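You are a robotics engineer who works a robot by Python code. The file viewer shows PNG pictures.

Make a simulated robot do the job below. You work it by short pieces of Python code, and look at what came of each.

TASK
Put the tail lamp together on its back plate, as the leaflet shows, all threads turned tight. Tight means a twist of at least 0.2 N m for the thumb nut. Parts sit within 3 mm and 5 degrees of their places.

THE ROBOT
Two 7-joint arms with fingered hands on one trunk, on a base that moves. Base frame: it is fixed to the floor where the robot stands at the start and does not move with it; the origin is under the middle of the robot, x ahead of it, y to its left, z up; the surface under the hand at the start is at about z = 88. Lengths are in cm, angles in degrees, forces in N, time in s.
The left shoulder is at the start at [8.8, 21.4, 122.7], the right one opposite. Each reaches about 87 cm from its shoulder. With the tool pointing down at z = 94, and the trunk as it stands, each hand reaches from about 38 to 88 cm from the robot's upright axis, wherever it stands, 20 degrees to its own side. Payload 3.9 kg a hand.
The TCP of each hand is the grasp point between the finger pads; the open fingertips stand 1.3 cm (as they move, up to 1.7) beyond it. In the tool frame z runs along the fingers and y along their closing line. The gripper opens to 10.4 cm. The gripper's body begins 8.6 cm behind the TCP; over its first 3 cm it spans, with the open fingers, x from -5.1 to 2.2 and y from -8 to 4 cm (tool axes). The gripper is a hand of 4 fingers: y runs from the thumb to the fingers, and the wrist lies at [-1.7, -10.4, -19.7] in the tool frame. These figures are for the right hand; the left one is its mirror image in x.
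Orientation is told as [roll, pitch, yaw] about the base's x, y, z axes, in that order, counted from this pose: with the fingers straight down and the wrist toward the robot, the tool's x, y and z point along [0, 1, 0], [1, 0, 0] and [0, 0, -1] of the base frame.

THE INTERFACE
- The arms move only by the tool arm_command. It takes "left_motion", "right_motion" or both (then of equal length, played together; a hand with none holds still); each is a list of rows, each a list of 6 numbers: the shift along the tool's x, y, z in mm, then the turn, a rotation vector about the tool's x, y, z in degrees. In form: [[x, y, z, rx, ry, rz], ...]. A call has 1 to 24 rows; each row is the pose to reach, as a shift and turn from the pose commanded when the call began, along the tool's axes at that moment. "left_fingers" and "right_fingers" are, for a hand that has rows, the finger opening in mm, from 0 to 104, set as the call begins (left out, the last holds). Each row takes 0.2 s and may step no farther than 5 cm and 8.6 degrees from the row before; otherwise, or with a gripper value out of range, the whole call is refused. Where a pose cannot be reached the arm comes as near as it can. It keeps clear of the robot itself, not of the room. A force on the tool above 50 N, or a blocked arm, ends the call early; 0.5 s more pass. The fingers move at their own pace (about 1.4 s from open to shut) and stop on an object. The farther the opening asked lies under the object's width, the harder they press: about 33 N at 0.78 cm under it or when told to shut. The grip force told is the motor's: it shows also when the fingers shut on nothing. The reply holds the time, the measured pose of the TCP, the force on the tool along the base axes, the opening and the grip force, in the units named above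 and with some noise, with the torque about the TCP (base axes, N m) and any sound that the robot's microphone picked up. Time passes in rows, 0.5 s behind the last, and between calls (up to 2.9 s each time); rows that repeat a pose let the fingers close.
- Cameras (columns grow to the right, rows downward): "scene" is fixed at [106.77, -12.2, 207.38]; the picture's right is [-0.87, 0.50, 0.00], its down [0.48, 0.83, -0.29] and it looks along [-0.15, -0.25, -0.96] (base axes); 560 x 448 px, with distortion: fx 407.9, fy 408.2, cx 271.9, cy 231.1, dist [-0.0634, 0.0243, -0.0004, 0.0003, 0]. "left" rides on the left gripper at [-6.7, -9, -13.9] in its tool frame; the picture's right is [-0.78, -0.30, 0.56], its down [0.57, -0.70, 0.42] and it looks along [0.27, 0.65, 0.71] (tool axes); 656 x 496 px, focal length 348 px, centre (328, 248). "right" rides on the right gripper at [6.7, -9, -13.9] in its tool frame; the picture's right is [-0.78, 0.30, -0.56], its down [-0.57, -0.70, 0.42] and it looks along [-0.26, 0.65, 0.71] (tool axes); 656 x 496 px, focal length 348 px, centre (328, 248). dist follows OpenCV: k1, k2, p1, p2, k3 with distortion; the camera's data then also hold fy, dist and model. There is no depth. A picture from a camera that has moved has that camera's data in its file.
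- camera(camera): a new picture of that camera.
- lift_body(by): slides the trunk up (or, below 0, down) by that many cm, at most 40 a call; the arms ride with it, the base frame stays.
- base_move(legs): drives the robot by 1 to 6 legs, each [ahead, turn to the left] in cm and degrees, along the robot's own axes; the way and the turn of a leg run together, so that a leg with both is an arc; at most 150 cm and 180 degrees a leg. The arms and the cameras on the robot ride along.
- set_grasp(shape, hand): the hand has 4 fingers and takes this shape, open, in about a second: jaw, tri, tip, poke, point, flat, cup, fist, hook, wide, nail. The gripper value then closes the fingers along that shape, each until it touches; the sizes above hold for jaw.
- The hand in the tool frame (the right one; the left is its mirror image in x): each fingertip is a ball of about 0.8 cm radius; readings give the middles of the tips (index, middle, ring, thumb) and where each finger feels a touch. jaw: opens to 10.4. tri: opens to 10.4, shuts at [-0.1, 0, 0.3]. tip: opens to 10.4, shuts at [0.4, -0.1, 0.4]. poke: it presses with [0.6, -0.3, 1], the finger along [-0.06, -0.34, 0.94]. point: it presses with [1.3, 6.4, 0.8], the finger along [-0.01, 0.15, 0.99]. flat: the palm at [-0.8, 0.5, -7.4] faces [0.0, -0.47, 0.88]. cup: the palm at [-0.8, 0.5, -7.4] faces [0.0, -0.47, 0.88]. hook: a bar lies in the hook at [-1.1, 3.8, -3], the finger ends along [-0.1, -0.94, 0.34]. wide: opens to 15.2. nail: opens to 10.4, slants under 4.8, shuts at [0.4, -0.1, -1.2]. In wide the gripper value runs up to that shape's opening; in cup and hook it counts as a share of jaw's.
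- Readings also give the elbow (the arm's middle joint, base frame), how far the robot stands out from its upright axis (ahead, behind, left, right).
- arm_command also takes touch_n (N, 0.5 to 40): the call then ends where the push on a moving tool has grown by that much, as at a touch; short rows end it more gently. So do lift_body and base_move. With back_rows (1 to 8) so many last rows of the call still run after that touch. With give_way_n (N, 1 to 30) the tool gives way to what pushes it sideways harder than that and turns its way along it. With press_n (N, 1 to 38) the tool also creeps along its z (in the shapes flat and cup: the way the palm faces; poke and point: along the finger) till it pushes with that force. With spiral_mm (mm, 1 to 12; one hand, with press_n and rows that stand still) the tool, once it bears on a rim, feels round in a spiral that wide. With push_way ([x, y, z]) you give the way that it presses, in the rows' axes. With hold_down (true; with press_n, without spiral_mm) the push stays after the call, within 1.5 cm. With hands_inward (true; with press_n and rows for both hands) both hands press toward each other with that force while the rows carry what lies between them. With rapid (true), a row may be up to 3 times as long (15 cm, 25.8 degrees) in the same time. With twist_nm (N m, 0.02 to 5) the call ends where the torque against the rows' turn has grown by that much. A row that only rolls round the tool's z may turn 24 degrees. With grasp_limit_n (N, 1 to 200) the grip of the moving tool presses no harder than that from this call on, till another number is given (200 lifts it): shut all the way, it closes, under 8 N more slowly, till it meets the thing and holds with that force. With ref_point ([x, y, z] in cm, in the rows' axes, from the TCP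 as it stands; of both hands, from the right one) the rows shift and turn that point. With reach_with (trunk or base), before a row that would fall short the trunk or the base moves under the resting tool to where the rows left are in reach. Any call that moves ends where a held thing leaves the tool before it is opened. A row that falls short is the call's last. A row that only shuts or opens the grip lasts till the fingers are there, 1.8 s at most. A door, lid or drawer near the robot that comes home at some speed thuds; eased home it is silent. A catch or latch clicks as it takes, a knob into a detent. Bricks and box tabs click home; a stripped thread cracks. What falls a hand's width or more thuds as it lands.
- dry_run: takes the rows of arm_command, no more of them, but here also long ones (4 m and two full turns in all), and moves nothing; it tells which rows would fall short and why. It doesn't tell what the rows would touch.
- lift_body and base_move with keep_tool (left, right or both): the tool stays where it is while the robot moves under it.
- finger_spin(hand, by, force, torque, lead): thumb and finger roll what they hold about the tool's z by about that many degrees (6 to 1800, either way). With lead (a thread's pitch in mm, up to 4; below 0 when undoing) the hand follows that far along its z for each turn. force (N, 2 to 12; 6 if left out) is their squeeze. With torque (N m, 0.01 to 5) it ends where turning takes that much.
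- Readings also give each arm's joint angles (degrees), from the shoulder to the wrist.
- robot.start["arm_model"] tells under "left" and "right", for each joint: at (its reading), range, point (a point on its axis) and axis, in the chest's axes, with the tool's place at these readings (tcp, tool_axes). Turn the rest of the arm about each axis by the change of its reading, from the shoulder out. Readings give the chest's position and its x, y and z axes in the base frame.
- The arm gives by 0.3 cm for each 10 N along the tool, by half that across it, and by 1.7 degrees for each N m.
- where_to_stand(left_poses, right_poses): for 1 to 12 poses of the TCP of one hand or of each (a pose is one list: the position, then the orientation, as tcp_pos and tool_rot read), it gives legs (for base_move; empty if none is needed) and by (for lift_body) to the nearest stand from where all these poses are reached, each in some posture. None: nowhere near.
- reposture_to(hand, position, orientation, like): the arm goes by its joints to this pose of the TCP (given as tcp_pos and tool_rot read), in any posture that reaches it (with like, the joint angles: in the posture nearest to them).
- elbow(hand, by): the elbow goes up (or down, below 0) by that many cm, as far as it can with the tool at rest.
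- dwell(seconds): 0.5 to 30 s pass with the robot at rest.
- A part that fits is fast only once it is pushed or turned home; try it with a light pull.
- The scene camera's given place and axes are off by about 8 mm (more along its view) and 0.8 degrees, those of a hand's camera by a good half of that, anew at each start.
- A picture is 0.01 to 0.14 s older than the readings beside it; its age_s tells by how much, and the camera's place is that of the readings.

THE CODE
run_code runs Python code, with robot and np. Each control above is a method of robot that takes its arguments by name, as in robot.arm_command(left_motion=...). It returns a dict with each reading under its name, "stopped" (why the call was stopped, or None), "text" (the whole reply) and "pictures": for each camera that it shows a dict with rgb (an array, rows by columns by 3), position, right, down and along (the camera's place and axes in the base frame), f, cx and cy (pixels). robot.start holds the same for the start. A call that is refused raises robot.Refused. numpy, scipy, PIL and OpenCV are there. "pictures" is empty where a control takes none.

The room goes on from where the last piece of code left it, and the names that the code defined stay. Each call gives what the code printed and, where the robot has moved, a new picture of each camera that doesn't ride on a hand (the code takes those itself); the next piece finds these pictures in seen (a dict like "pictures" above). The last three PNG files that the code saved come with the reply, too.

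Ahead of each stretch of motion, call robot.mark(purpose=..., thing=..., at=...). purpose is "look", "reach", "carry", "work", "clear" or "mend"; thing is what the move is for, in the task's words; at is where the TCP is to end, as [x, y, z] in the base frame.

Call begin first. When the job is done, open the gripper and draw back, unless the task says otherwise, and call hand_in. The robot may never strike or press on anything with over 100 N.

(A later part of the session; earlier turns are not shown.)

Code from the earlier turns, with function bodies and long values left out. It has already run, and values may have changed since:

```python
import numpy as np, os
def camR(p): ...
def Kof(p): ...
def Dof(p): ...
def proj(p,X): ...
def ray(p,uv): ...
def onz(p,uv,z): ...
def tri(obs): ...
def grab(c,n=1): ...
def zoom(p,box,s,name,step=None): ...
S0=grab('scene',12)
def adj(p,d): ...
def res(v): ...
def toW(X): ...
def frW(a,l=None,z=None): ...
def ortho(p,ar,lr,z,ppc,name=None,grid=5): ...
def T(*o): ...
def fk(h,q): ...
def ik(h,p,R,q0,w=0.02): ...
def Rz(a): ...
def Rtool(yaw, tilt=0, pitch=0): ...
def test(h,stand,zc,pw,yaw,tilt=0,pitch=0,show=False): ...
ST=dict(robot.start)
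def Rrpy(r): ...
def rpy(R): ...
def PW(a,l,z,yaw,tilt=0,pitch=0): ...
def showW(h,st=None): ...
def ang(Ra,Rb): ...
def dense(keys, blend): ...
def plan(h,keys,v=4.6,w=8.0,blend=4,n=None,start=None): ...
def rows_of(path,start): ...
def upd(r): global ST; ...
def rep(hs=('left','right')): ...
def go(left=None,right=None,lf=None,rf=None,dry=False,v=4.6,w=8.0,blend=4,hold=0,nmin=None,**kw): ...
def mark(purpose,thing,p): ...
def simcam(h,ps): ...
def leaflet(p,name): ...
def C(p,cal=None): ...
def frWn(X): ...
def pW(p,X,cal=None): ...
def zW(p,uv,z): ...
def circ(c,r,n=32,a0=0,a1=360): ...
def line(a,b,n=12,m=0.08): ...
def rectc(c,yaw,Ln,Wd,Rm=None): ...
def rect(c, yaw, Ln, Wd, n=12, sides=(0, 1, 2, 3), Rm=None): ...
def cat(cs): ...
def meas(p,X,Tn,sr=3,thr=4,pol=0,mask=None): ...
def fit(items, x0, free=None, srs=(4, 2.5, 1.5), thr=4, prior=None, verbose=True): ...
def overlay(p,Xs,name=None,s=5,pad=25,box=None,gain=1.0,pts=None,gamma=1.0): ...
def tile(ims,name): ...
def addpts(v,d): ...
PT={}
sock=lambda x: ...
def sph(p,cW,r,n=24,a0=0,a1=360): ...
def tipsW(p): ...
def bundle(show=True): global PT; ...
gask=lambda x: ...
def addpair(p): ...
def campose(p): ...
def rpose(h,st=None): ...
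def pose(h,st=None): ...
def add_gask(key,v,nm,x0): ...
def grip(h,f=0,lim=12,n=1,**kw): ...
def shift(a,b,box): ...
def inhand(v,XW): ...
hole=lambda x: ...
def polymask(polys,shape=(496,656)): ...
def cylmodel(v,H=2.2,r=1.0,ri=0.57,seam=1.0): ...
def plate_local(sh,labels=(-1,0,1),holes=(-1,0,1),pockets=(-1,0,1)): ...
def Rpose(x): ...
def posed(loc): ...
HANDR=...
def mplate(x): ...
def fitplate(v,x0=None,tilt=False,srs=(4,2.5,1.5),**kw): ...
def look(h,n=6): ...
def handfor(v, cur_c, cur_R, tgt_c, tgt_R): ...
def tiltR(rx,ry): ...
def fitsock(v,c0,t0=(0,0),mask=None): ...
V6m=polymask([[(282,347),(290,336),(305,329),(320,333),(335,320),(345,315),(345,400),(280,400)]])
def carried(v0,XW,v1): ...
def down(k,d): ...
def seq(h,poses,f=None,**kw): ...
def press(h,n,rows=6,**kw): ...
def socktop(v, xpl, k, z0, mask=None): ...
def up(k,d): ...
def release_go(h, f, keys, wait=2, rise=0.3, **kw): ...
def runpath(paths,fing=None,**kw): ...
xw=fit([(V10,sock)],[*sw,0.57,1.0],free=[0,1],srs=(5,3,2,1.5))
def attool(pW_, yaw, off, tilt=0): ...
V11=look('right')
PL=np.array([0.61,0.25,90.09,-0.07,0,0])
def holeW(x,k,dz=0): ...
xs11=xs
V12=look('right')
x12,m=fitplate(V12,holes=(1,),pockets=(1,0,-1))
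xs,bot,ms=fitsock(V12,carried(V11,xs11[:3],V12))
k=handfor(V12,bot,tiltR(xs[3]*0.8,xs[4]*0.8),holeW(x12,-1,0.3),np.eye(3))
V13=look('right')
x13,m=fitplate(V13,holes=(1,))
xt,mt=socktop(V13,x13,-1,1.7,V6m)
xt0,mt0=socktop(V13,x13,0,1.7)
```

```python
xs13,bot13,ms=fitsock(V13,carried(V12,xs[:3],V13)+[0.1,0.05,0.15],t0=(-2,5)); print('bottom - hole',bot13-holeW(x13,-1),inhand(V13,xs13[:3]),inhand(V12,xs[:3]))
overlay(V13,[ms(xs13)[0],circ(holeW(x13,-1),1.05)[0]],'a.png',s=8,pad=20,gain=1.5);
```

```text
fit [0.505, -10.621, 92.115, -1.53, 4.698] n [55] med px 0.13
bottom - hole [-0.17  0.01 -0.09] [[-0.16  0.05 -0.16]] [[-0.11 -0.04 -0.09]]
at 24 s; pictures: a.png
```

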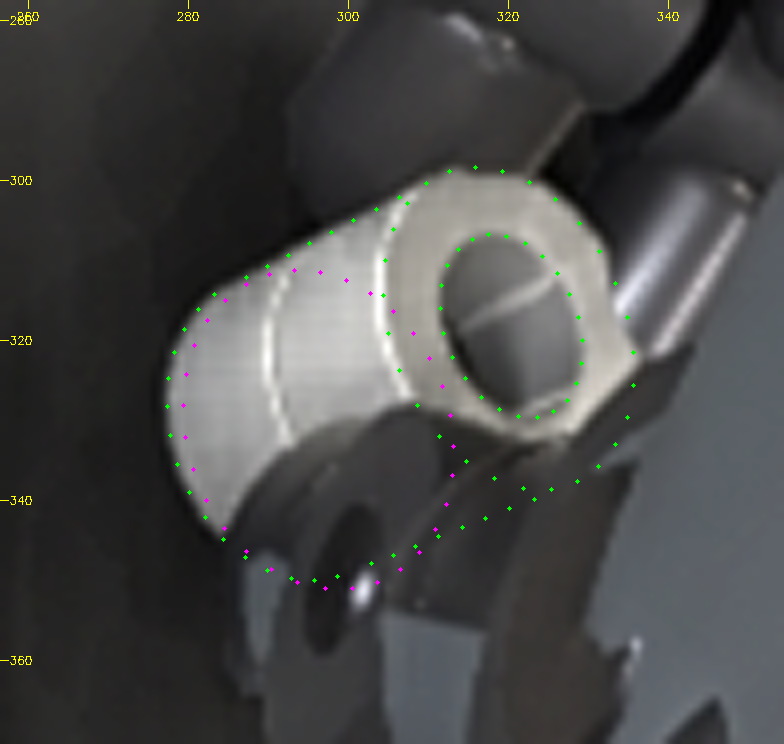

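```python
k=handfor(V13,bot13,tiltR(xs13[3]*0.6,xs13[4]*0.6),bot13+[0.2,0,0],np.eye(3))
mark('mend','white socket',down(k,0.4))
st=pose('right'); path=plan('right',[k],n=3)+[k]
w=st[1].T@np.array([0,0,-1.])
upd(robot.arm_command(right_motion=rows_of(path,st),press_n=5,push_way=[float(x) for x in w])); rep('right')
V14=look('right'); V14['mask']=polymask([HANDR]); x14,m=fitplate(V14,holes=(1,))
xs14,bot14,ms=fitsock(V14,carried(V13,xs13[:3],V14),t0=(0,2)); print('bottom - hole',bot14-holeW(x14,-1))
overlay(V14,[ms(xs14)[0],circ(holeW(x14,-1),1.05)[0]],'a.png',s=8,pad=20,gain=1.5);
```

```text
t 25.6 stopped None
right W [  0.42 -10.8   91.95] rpy [-4.4  -4.05 66.24] F [0.3, -0.1, 5.0] T [0.01, -0.03, -0.05] gap 0.83 grip 18.0
   q [32.1, 45.9, -41.5, 109.9, 14.5, -98.2, 79.8] elbow [ 22.73 -42.29 103.45] tips [[0.77, 1.13, 0.41], [-1.15, 0.88, 0.4], [-2.96, -0.49, -6.44], [0.01, -1.48, 0.12]]
right_touch: [[0.54, 0.8, 0.45], [-0.75, 0.42, 0.42], -, [-0.03, -0.92, 0.36]]
right joints allow a turn about the tool's z of: [30.0, -250.0]
fit [0.646, 0.181, 90.017, -0.169, 0.0, 0.0] n [239] med px 0.21
fit [0.606, -10.788, 92.095, -0.768, 2.924] n [56] med px 0.12
bottom - hole [-0.12  0.   -0.12]
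at 26 s; pictures: scene, a.png
```

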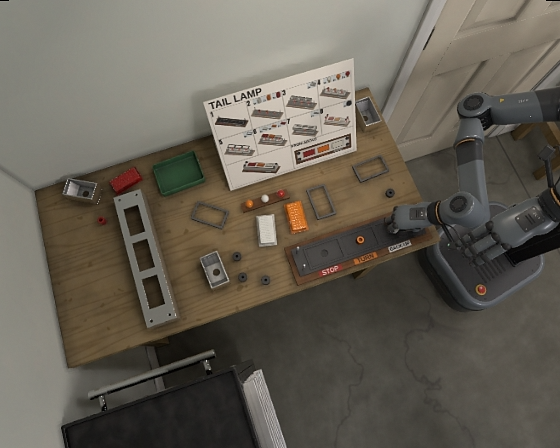

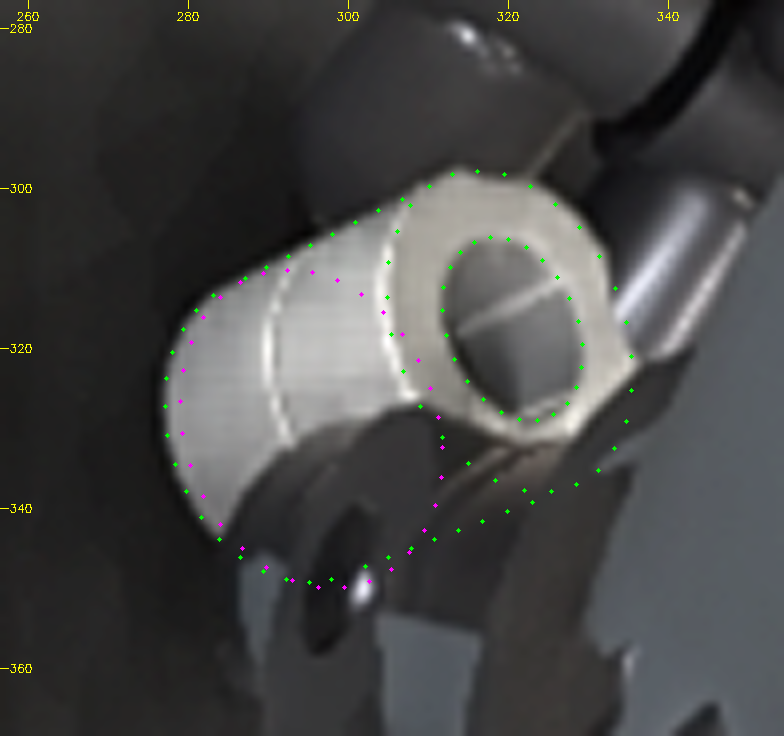

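```python
k=handfor(V14,bot14,tiltR(xs14[3]*0.4,xs14[4]*0.4),bot14+[0.25,0.03,0],np.eye(3))
st=pose('right'); path=plan('right',[k],n=3)+[k]
w=st[1].T@np.array([0,0,-1.])
upd(robot.arm_command(right_motion=rows_of(path,st),press_n=3.5,push_way=[float(x) for x in w])); rep('right')
V15=look('right'); V15['mask']=polymask([HANDR]); x15,m=fitplate(V15,holes=(1,))
xs15,bot15,ms=fitsock(V15,carried(V14,xs14[:3],V15),t0=(0,2)); print('bottom - hole',bot15-holeW(x15,-1))
overlay(V15,[ms(xs15)[0],circ(holeW(x15,-1),1.05)[0]],'a.png',s=8,pad=20,gain=1.5);
```

```text
t 26.9 stopped None
right W [  0.65 -10.76  91.66] rpy [-5.53 -4.72 66.51] F [1.3, -0.5, -0.1] T [-0.02, -0.05, 0.0] gap 0.94 grip 13.0
   q [32.2, 46.1, -42.4, 109.8, 13.6, -98.6, 79.7] elbow [ 22.73 -42.29 103.45] tips [[0.77, 1.13, 0.41], [-1.12, 0.79, 0.47], [-2.96, -0.49, -6.44], [0.01, -1.48, 0.12]]
right_touch: [[0.59, 0.82, 0.37], [-0.72, 0.47, 0.4], -, [-0.04, -0.93, 0.27]]
right joints allow a turn about the tool's z of: [80.0, -250.0]
fit [0.613, 0.232, 89.975, -0.05, 0.0, 0.0] n [241] med px 0.24
fit [0.918, -10.7, 91.655, 2.228, 0.268] n [59] med px 0.19
bottom - hole [ 0.3   0.15 -0.52]
at 27 s; pictures: scene, a.png
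```

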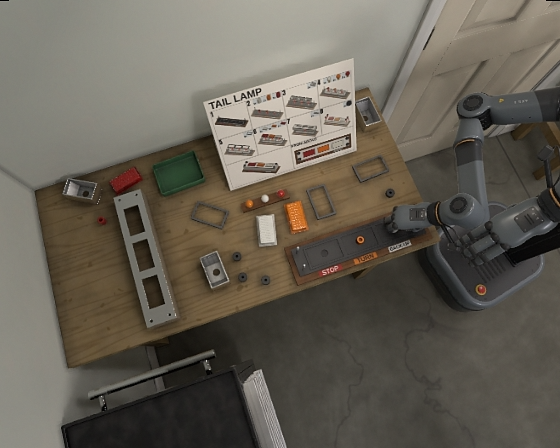

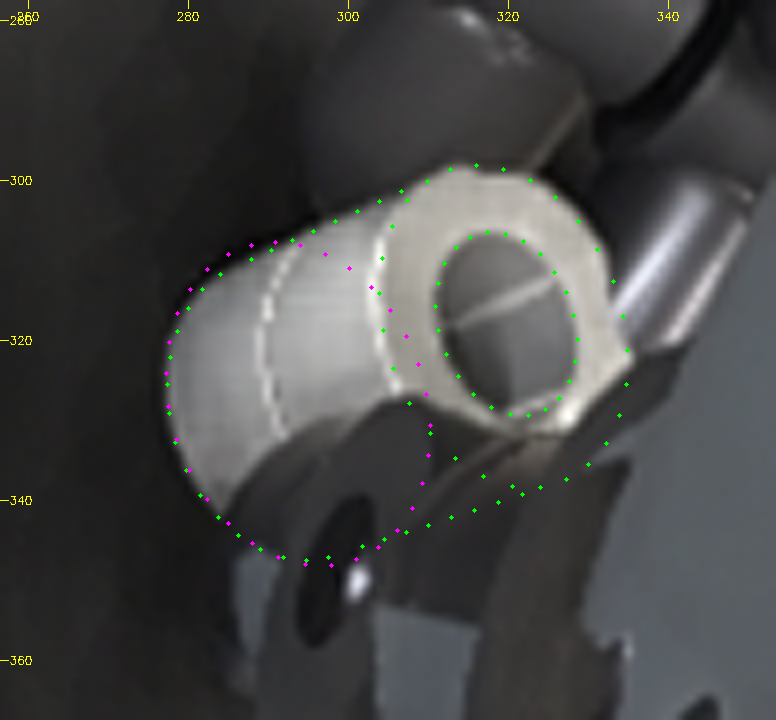

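```python
mark('work','white socket',down(pose('right'),0.3))
press('right',10,5); rep('right')
V16=look('right'); V16['mask']=polymask([HANDR]); x16,m=fitplate(V16,holes=(1,))
xt,mt=socktop(V16,x16,-1,1.76,V6m)
overlay(V16,[mt(xt)[0],circ(holeW(x16,-1),1.05)[0]],'a.png',s=8,pad=20,gain=1.5);
```

```text
t 28.1 stopped None
right W [  0.63 -10.71  91.44] rpy [-5.28 -4.87 66.46] F [0.9, -0.3, 10.4] T [0.11, 0.13, -0.02] gap 0.94 grip 17.8
   q [31.9, 45.8, -42.5, 109.3, 13.1, -97.9, 79.9] elbow [ 22.34 -42.54 103.35] tips [[0.86, 1.2, 0.29], [-1.12, 0.79, 0.47], [-2.96, -0.49, -6.44], [0.01, -1.48, 0.12]]
left_mean force: [-0.16, -0.28, 0.01]
right_mean force: [1.23, 0.52, 6.81]
right_touch: [[0.49, 0.77, 0.32], [-0.7, 0.44, 0.47], -, [0.14, -1.35, 0.56]]
right joints allow a turn about the tool's z of: [30.0, -250.0]
fit [0.644, 0.273, 90.041, -0.053, 0.0, 0.0] n [239] med px 0.24
fit [1.657, 2.135, 1.933] n [34] med px 0.16
at 28 s; pictures: scene, a.png
```

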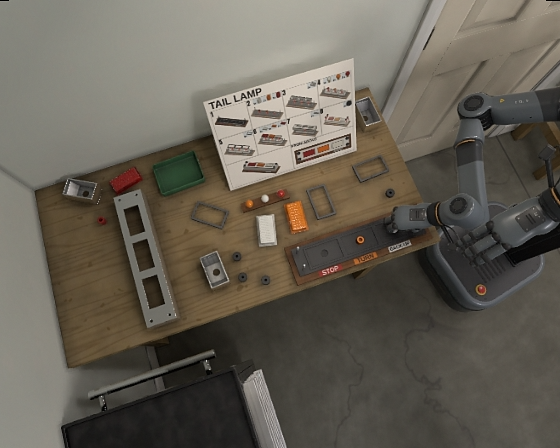

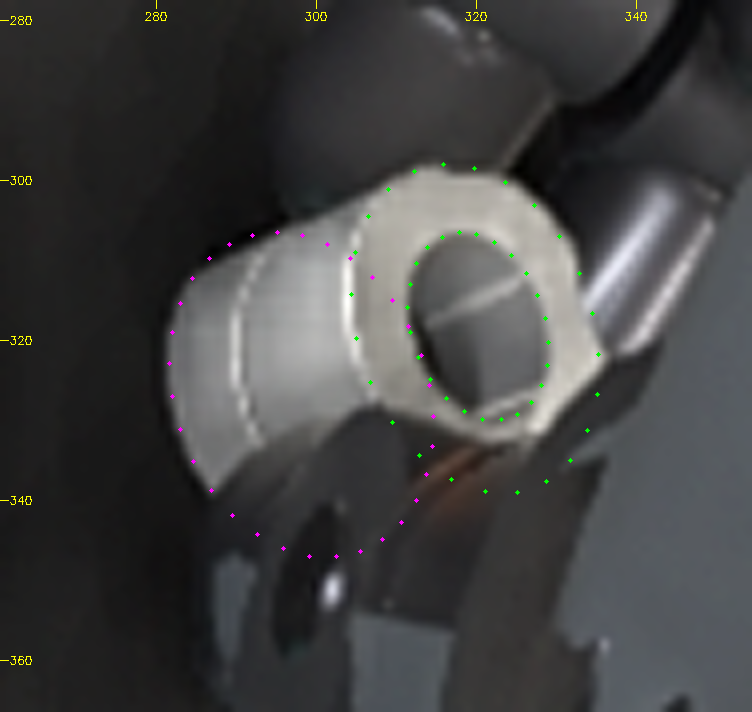

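```python
hc=holeW(x16,-1)
k=handfor(V16,hc,tiltR(xt[1],xt[2]),hc,np.eye(3))
st=pose('right'); path=plan('right',[k],n=2)+[k]*3
w=st[1].T@np.array([0,0,-1.])
upd(robot.arm_command(right_motion=rows_of(path,st),press_n=15,push_way=[float(x) for x in w],grasp_limit_n=22)); rep('right')
V17=look('right'); V17['mask']=polymask([HANDR]); x17,m=fitplate(V17,holes=(1,))
xt,mt=socktop(V17,x17,-1,1.7,V6m)
overlay(V17,[mt(xt)[0],circ(holeW(x17,-1),1.05)[0]],'a.png',s=8,pad=20,gain=1.5);
```

```text
t 29.2 stopped None
right W [  0.59 -10.71  91.48] rpy [-7.65 -3.75 66.51] F [0.1, 0.3, 15.2] T [0.18, 0.12, -0.01] gap 0.83 grip 22.3
   q [33.5, 44.9, -43.1, 107.6, 14.3, -99.7, 78.3] elbow [ 21.97 -42.   103.66] tips [[0.82, 1.17, 0.41], [-1.12, 0.79, 0.47], [-2.96, -0.49, -6.44], [0.01, -1.48, 0.12]]
left_mean force: [-0.29, -0.1, 0.22]
right_mean force: [-0.53, 0.3, 14.15]
right_touch: [[0.47, 0.82, 0.42], [-0.79, 0.45, 0.33], -, [0.09, -1.17, 0.63]]
right joints allow a turn about the tool's z of: [80.0, -250.0]
fit [0.656, 0.255, 90.124, -0.19, 0.0, 0.0] n [229] med px 0.28
fit [1.639, 0.167, 1.614] n [34] med px 0.17
at 29 s; pictures: scene, a.png
```

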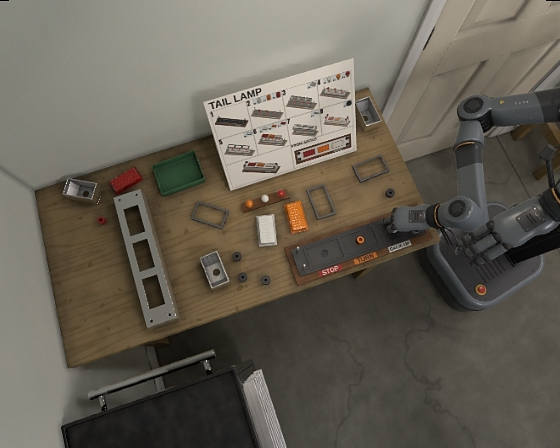

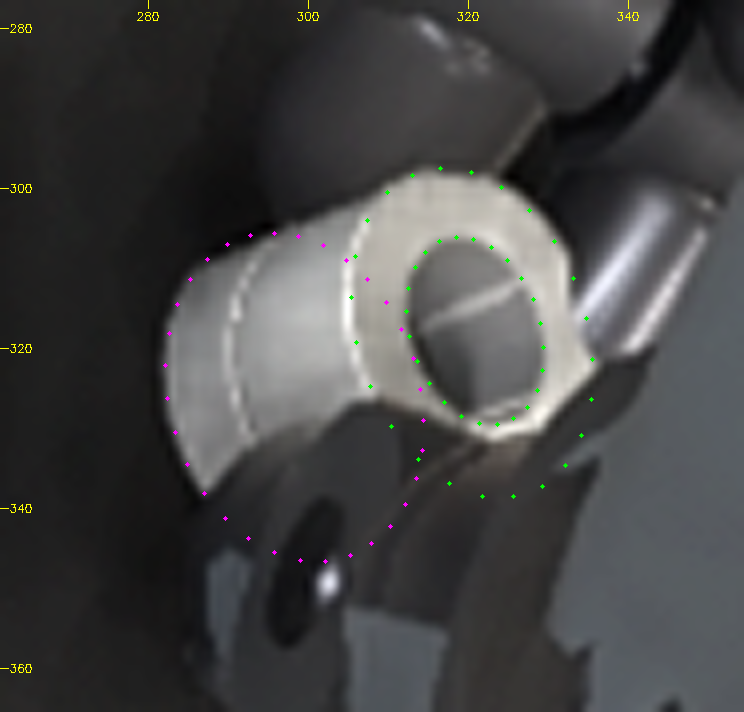

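```python
st=pose('right')
seq('right',[up(st,0.3),up(st,0.6),up(st,0.6),up(st,0.6)]); rep('right')
st=pose('right')
seq('right',[up(st,d) for d in (0.08,0.16,0.24,0.32,0.4)],touch_n=3); rep('right')
V18=look('right'); V18['mask']=polymask([HANDR]); x18,m=fitplate(V18,holes=(1,))
xt,mt=socktop(V18,x18,-1,1.7,V6m)
overlay(V18,[mt(xt)[0],circ(holeW(x18,-1),1.05)[0]],'a.png',s=8,pad=20,gain=1.5);
```

```text
t 30.1 stopped None
right W [  0.55 -10.72  91.42] rpy [-8.03 -3.74 66.71] F [0.9, 1.8, 5.6] T [0.02, 0.03, -0.02] gap 0.81 grip 21.8
   q [33.7, 45.0, -43.1, 107.8, 14.3, -100.1, 78.1] elbow [ 21.97 -41.99 103.64] tips [[0.82, 1.17, 0.41], [-1.12, 0.79, 0.47], [-2.96, -0.49, -6.44], [0.01, -1.48, 0.12]]
left_mean force: [0.11, -0.14, -0.16]
right_mean force: [0.8, 1.28, 5.86]
right_touch: [[0.49, 0.74, 0.3], [-0.77, 0.54, 0.47], -, [0.0, -1.13, 0.31]]
right joints allow a turn about the tool's z of: [80.0, -250.0]
t 31.4 stopped None
right W [  0.62 -10.51  91.43] rpy [-8.2  -3.57 66.68] F [1.3, -0.2, 0.1] T [0.01, -0.01, 0.01] gap 0.83 grip 15.2
   q [33.8, 44.9, -43.2, 107.7, 14.4, -100.4, 78.0] elbow [ 21.97 -41.99 103.64] tips [[0.86, 1.3, 0.34], [-1.12, 0.79, 0.47], [-2.96, -0.49, -6.44], [0.01, -1.48, 0.12]]
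right_touch: [[0.48, 0.77, 0.45], [-0.63, 0.49, 0.39], -, [-0.03, -0.98, 0.22]]
right joints allow a turn about the tool's z of: [20.0, -250.0]
fit [0.609, 0.449, 90.035, -0.054, 0.0, 0.0] n [229] med px 0.26
fit [1.683, 1.058, 0.898] n [34] med px 0.24
at 31 s; pictures: scene, a.png
```

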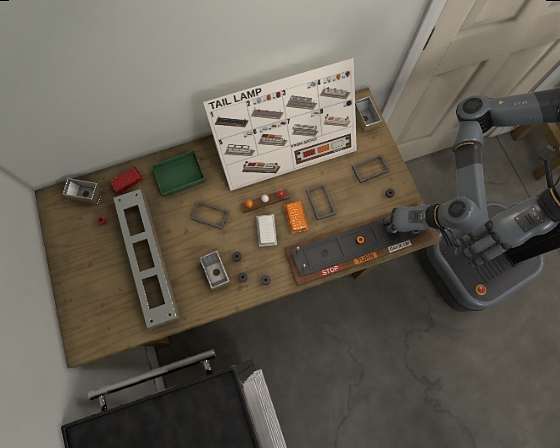

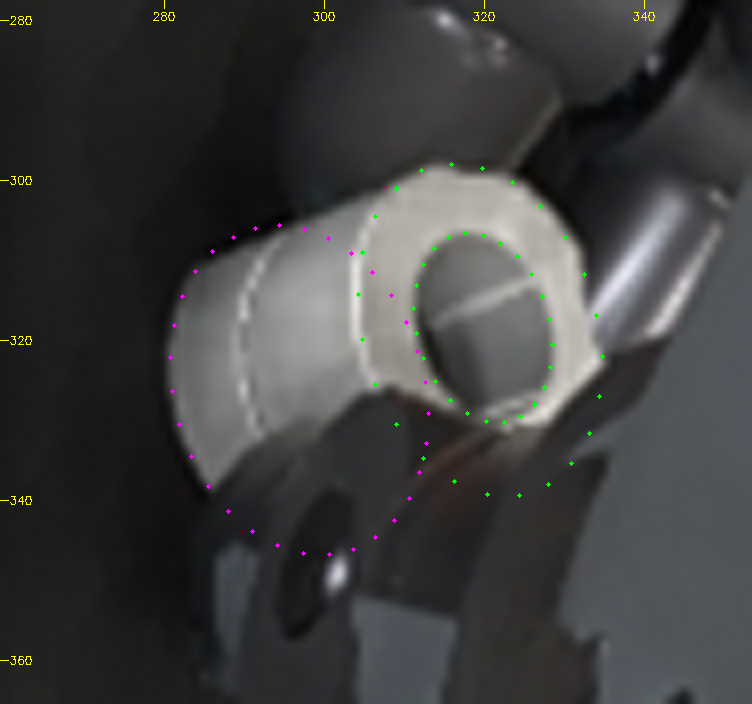

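```python
st=pose('right')
seq('right',[up(st,d) for d in (0.15,0.3,0.3,0.3)]); rep('right')
V19=look('right'); V19['mask']=polymask([HANDR]); x19,m=fitplate(V19,holes=(1,))
xt,mt=socktop(V19,x19,-1,1.8,V6m)
overlay(V19,[mt(xt)[0],circ(holeW(x19,-1),1.05)[0]],'a.png',s=8,pad=20,gain=1.5);
```

```text
t 33.2 stopped None
right W [  0.72 -10.59  91.78] rpy [-8.12 -3.69 66.55] F [2.9, 0.2, 0.6] T [0.06, -0.07, -0.02] gap 0.96 grip 16.5
   q [33.8, 45.0, -42.8, 108.2, 14.5, -100.8, 77.8] elbow [ 21.97 -41.99 103.64] tips [[0.83, 1.05, 0.32], [-1.12, 0.79, 0.47], [-2.96, -0.49, -6.44], [0.07, -1.55, 0.16]]
left_mean force: [0.16, 0.02, 0.18]
right_mean force: [1.11, 0.43, -0.15]
right_touch: [[0.54, 0.75, 0.41], [-0.74, 0.54, 0.3], -, [-0.02, -0.99, 0.22]]
right joints allow a turn about the tool's z of: [20.0, -250.0]
fit [0.695, 0.37, 90.07, -0.274, 0.0, 0.0] n [231] med px 0.26
fit [2.045, 2.609, 1.289] n [34] med px 0.16
at 33 s; pictures: scene, a.png
```

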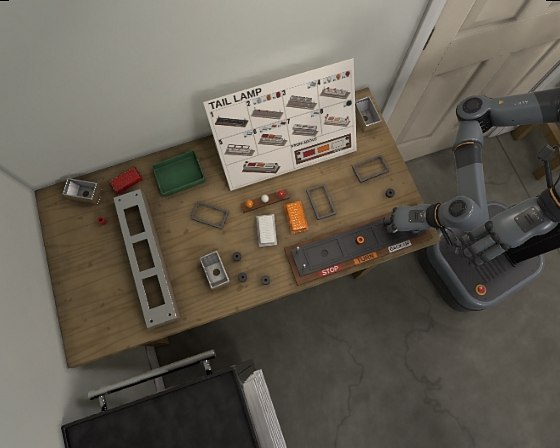

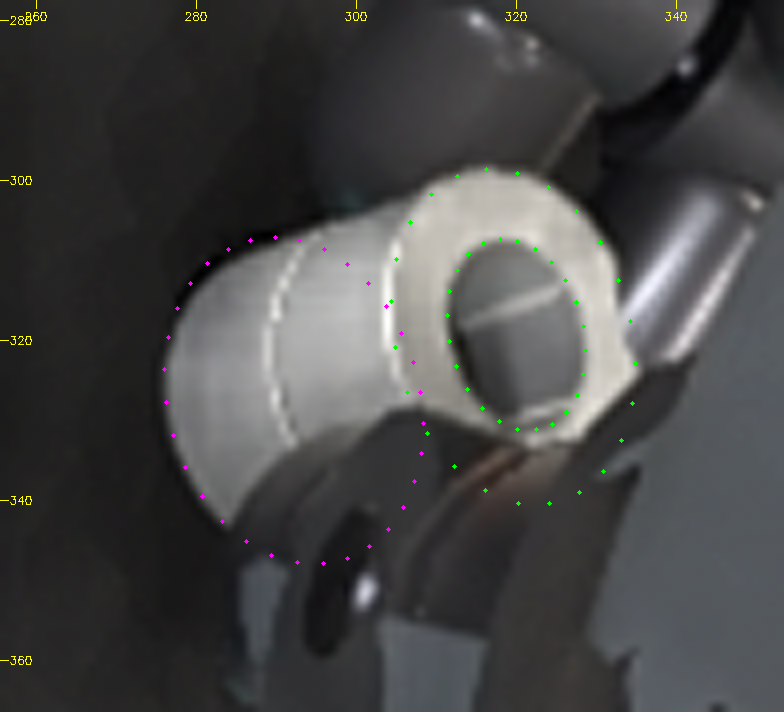

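```python
hc=holeW(PL,-1)
mark('mend','white socket',frW(hc[0],hc[1],93.0))
st=pose('right')
seq('right',[down(st,0.2),down(st,0.35)])
release_go('right',27,[up(pose('right'),1.2),attool([hc[0],hc[1],93.7],70,[-0.1,0,0])],wait=1,rise=0,v=2,blend=1); rep('right')
V20=look('right'); V20['mask']=polymask([HANDR]); x20,m=fitplate(V20,holes=(1,))
xt,mt=socktop(V20,x20,-1,1.7); xt0,mt0=socktop(V20,x20,0,1.7)
tile([overlay(V20,[mt(xt)[0],circ(holeW(x20,-1),1.05)[0]],s=8,pad=20,gain=1.5),overlay(V20,[mt0(xt0)[0],circ(holeW(x20,0),1.05)[0]],s=8,pad=10,gain=1.5)],'a.png')
```

```text
t 36.8 stopped None
right W [  0.39 -10.66  93.55] rpy [-0.08 -0.13 69.84] F [0.1, 0.2, 0.7] T [0.03, 0.0, -0.01] gap 2.95 grip 0.1
   q [30.0, 47.0, -35.1, 112.5, 20.6, -95.4, 75.3] elbow [ 23.56 -43.35 103.58] tips [[0.89, 2.21, 0.3], [-1.15, 2.18, 0.22], [-3.01, -0.69, -5.42], [0.01, -2.16, 0.3]]
right joints allow a turn about the tool's z of: [30.0, -240.0]
fit [0.593, 0.313, 90.093, -0.144, 0.0, 0.0] n [237] med px 0.20
fit [1.721, 1.831, 1.038] n [44] med px 0.26
fit [1.753, 0.194, -0.071] n [48] med px 0.20
at 37 s; pictures: scene, a.png
```

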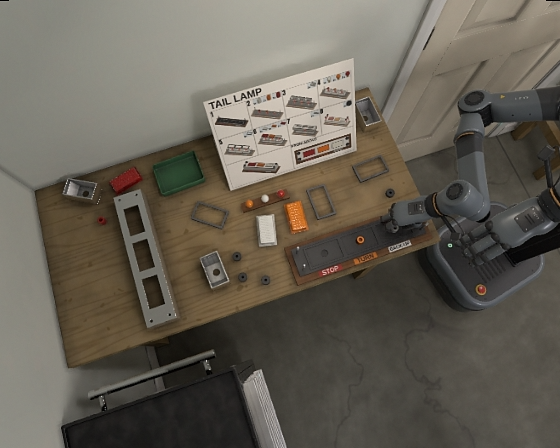

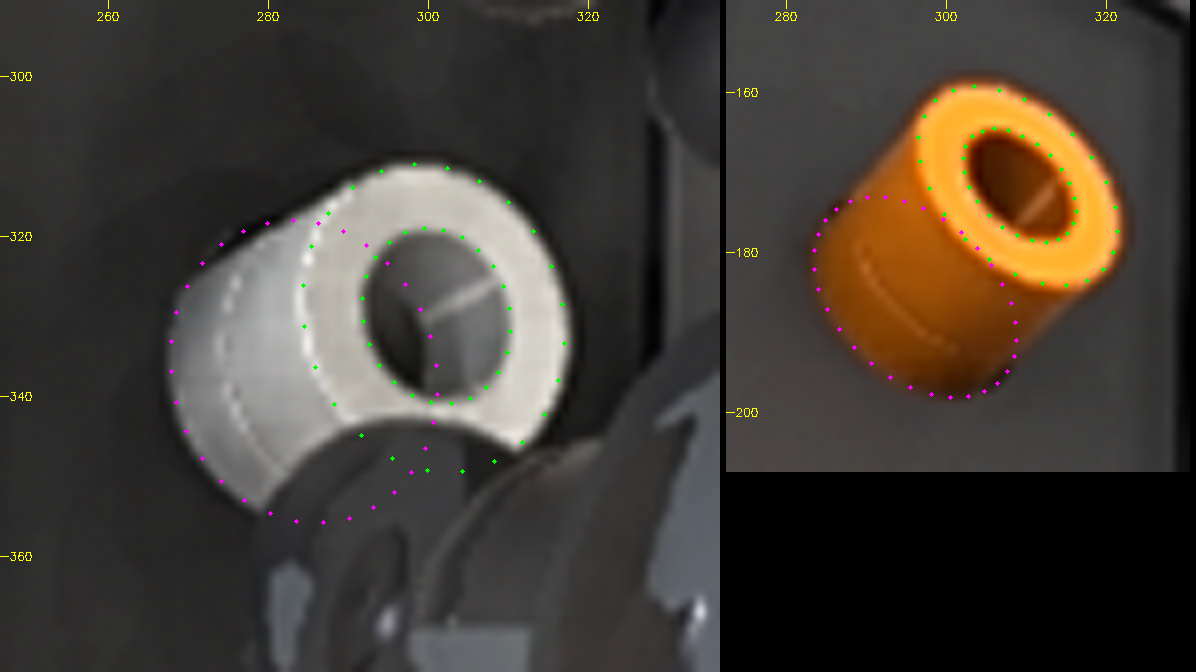

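```python
hc=holeW(x20,-1)
k=attool([hc[0],hc[1],93.5],70,[-0.1,0,0])
mark('work','white socket',down(k,0.6))
seq('right',[k,k],f=1)
press('right',15,7); rep('right')
V21=look('right'); V21['mask']=polymask([HANDR]); x21,m=fitplate(V21,holes=(1,))
zoom(V21,(240,260,380,400),6,'a.png');
```

```text
t 39.5 stopped None
right W [  0.33 -10.65  92.73] rpy [ 0.58 -0.49 69.82] F [-1.1, -0.7, 15.4] T [0.0, -0.1, -0.06] gap 0.03 grip 21.7
   q [29.0, 46.6, -35.4, 111.8, 19.4, -93.6, 75.8] elbow [ 23.41 -43.72 103.1 ] tips [[0.7, 0.79, 0.31], [-1.12, -0.02, 0.08], [-3.02, -0.58, -6.18], [-0.03, -0.55, 0.14]]
left_mean force: [0.17, 0.08, -0.12]
right_mean force: [0.85, 0.03, 10.16]
right_touch: [[0.35, 0.74, 1.04], -, -, [-0.39, -0.69, 0.86]]
right joints allow a turn about the tool's z of: [90.0, -240.0]
heard: snap
fit [0.584, 0.354, 90.091, -0.098, 0.0, 0.0] n [237] med px 0.18
at 40 s; pictures: scene, a.png
```

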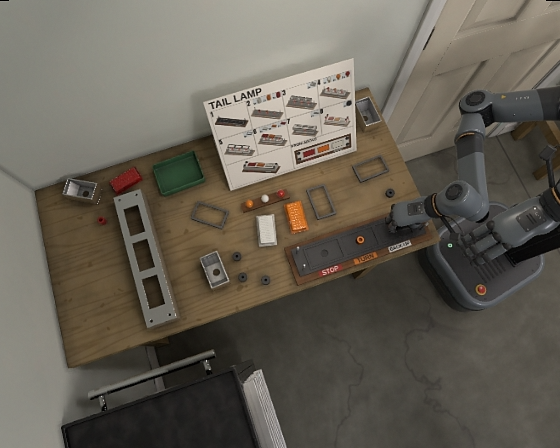

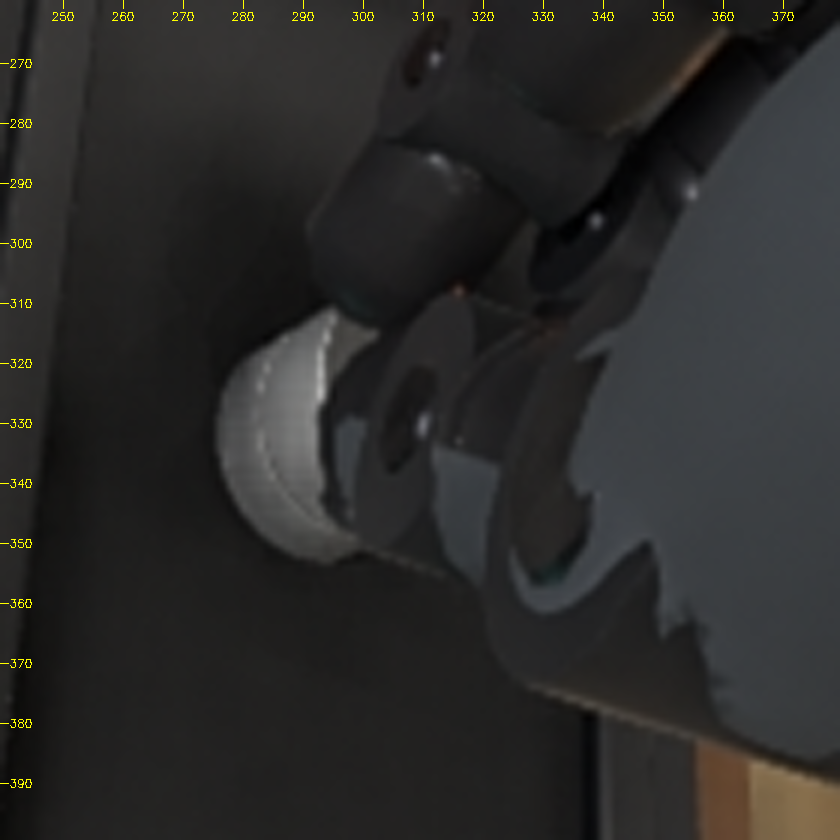

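```python
S2=grab('scene',10); S2['hand']='scene'
r2=np.mean([zW(S0,uv,92.6) for uv in [(355,101.5),(367.8,96),(381,120.3),(366,125.5)]],0); print(r2)
COMP=0.06
def cmdpose(h):
    p,R=pose(h); f=ST.get(h+'_wrist_force')[2]
    return (p-[0,0,COMP*f],R) if abs(f)>2 else (p,R)
def leave(h,f,keys,wait=0,**kw):
    # from a push: take the force off, open, flow on
    st=pose(h); c=cmdpose(h)
    path=[up(st,0.05)]*max(wait,1)+plan(h,keys,start=up(st,0.05),**kw)
    off=st[0]-c[0]
    return runpath({h:[(p+off,R) for p,R in path]},{h:f})
k=PW(r2[0]-0.5,r2[1]-0.3,99,90)
mark('reach','reflector',frW(r2[0],r2[1],91.3))
keys=[up(pose('right'),7),PW(24,-17,102,85),k]
go(right=keys,dry=True)
leave('right',74,keys,blend=5); rep('right')
V22=look('right')
refl=lambda x: rect(x[:3],x[3],x[4],x[5])
overlay(V22,[refl([*r2,0,9.4,5.2])[0]],'a.png',s=2,box=(0,0,656,496));
```

```text
[ 38.68 -17.89  92.6 ]
12 rows: every row is in reach
right fingertips at the last pose, as now bent (base frame): [[46.0, -59.5, 98.0], [44.9, -61.1, 98.2], [44.1, -62.9, 104.5], [44.5, -60.0, 98.1]]
t 42.5 stopped None
right W [ 38.51 -18.13  99.16] rpy [-0.16  1.13 90.14] F [-1.4, -0.8, 0.2] T [-0.01, 0.04, 0.02] gap 7.51 grip 0.2
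   q [-13.5, 59.7, 32.8, 105.8, 61.5, -77.4, 4.9] elbow [ 34.14 -60.65 106.72] tips [[1.13, 4.45, 0.33], [-1.01, 4.47, 0.4], [-2.97, -0.64, -5.41], [-0.02, -4.6, 0.28]]
right joints allow a turn about the tool's z of: [160.0, -100.0]
at 42 s; pictures: scene, a.png
```

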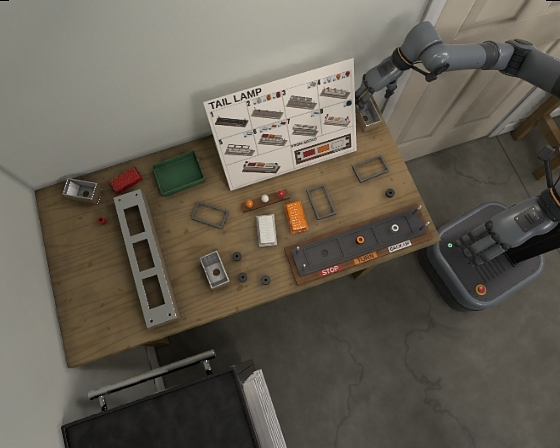

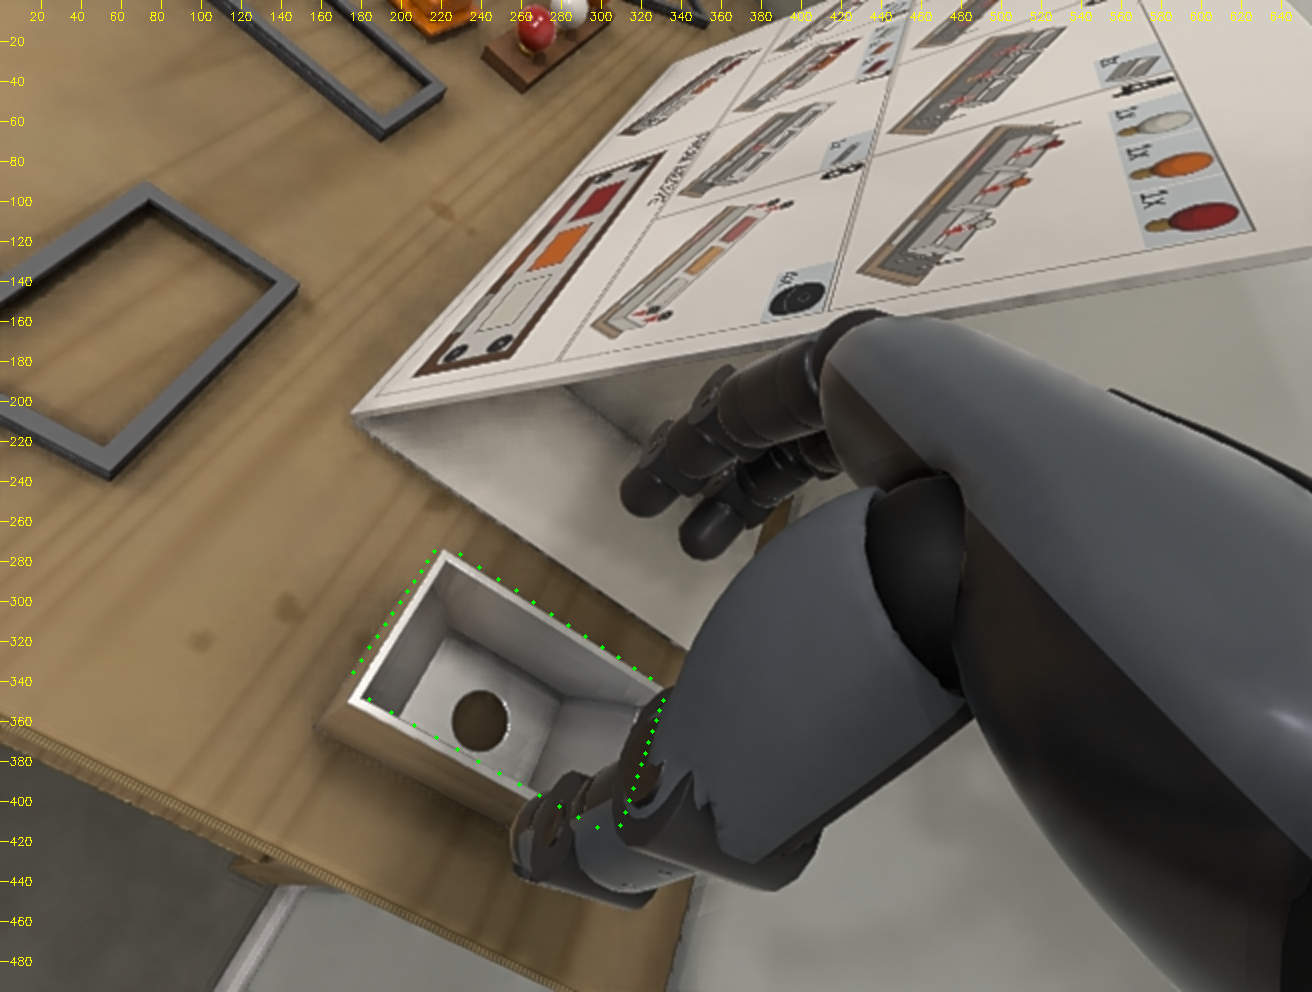

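```python
V22['mask']=polymask([[(252,410),(265,390),(285,382),(308,378),(312,355),(335,340),(360,290),(656,290),(656,496),(252,496)]])
def refl_local(sh,hole=True,sides=(0,1,2,3),inner=True):
    Ln,Wd,H,t,r,zf=sh
    cs=[rect([0,0,H],0,Ln,Wd,16,sides)]
    if inner: cs.append(rect([0,0,H],0,Ln-2*t,Wd-2*t,16,sides))
    if hole: cs.append(circ([0,0,zf],r,24))
    return cat(cs)
def mrefl(x): return posed(refl_local(x[6:]))(x)
print([zW(V22,u,92.6) for u in [(221.7,274.3),(173.7,351)]],zW(V22,(240,360.3),88.2))
c=zW(V22,(240,360.3),88.2)
xr=fit([(V22,mrefl)],[c[0],c[1],88,0,0,0,9.5,5.3,4.6,0.2,1.1,0.2],free=[0,1,3,6,7,8,9,10],srs=(3,2,1.2,1.2),prior=[1,1,1,5,1,1,.3,.3,.15,.1,.1,.1])
overlay(V22,[mrefl(xr)[0],posed(rect([0,0,0],0,xr[6],xr[7]))(xr)[0]],'a.png',s=6,pad=15);
print(pW(V22,PT['lfR']),zW(V22,(176,206.5),88.54))
```

```text
[array([ 34.2 , -15.46,  92.6 ]), array([ 34.31, -20.82,  92.6 ])] [ 39.02 -18.05  88.2 ]
fit [38.988, -18.037, 88.0, 0.937, 0.0, 0.0, 9.52, 5.379, 4.514, 0.25, 1.059, 0.2] n [108] med px 0.15
[[172.68 205.04]] [ 28.9  -10.65  88.54]
at 42 s; pictures: a.png
```

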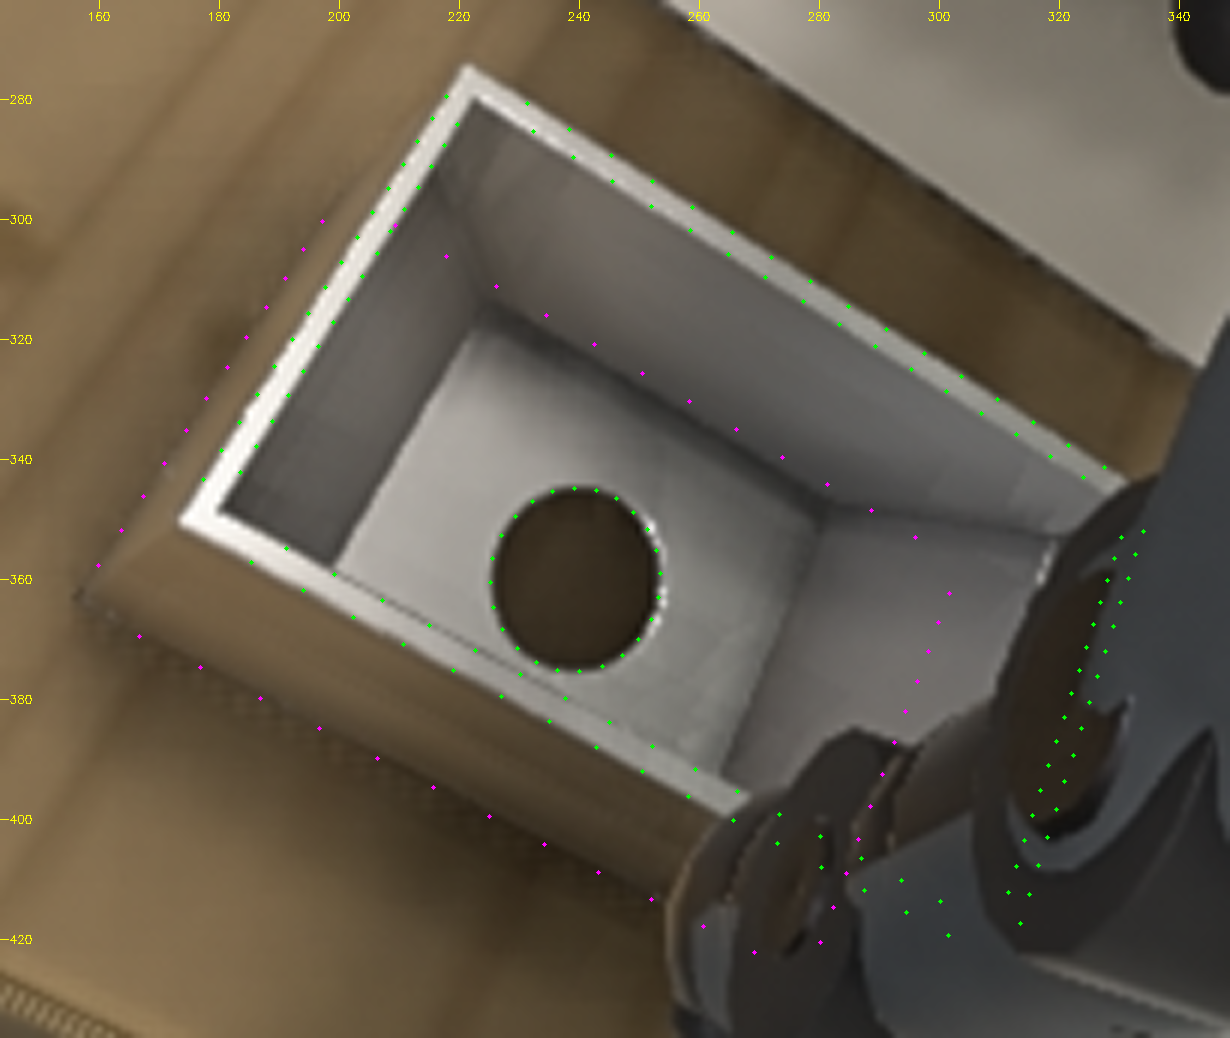

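```python
RSH=np.array([9.5,5.4,4.5,0.25,1.08,0.2])
k=attool([xr[0],xr[1],91.4],90+xr[3],[0,-0.05,0])
mark('reach','reflector',k)
go(right=[up(k,3),k],v=3,blend=1); rep('right')
grip('right',0,15); rep('right')
V23=look('right')
overlay(V23,[posed(refl_local(RSH))(xr)[0]],'a.png',s=2,box=(0,0,656,496));
```

```text
t 44.0 stopped None
right W [ 38.92 -18.04  91.51] rpy [-0.11 -0.2  91.1 ] F [0.0, 0.1, -0.4] T [0.0, -0.01, 0.01] gap 7.51 grip 0.1
   q [-15.2, 53.4, 27.4, 102.8, 57.0, -67.8, 0.1] elbow [ 32.47 -62.4  103.58] tips [[1.13, 4.45, 0.33], [-1.01, 4.47, 0.4], [-2.97, -0.64, -5.41], [-0.02, -4.6, 0.28]]
right joints allow a turn about the tool's z of: [100.0, -170.0]
t 45.5 stopped None
right W [ 38.91 -18.03  91.52] rpy [-0.12 -0.19 91.11] F [-1.0, 0.7, -0.8] T [-0.01, 0.0, -0.01] gap 5.04 grip 14.8
   q [-15.2, 53.4, 27.4, 102.8, 57.0, -67.9, 0.1] elbow [ 32.47 -62.4  103.58] tips [[1.02, 3.11, 0.46], [-1.09, 3.1, 0.42], [-2.97, -0.64, -5.41], [-0.03, -3.69, 0.3]]
left_mean force: [0.01, -0.06, -0.07]
right_mean force: [0.02, -0.02, 0.01]
right_touch: [[1.04, 2.46, 0.34], [-1.1, 2.51, 0.39], -, [0.0, -2.91, 0.3]]
right joints allow a turn about the tool's z of: [100.0, -170.0]
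at 46 s; pictures: scene, a.png
```

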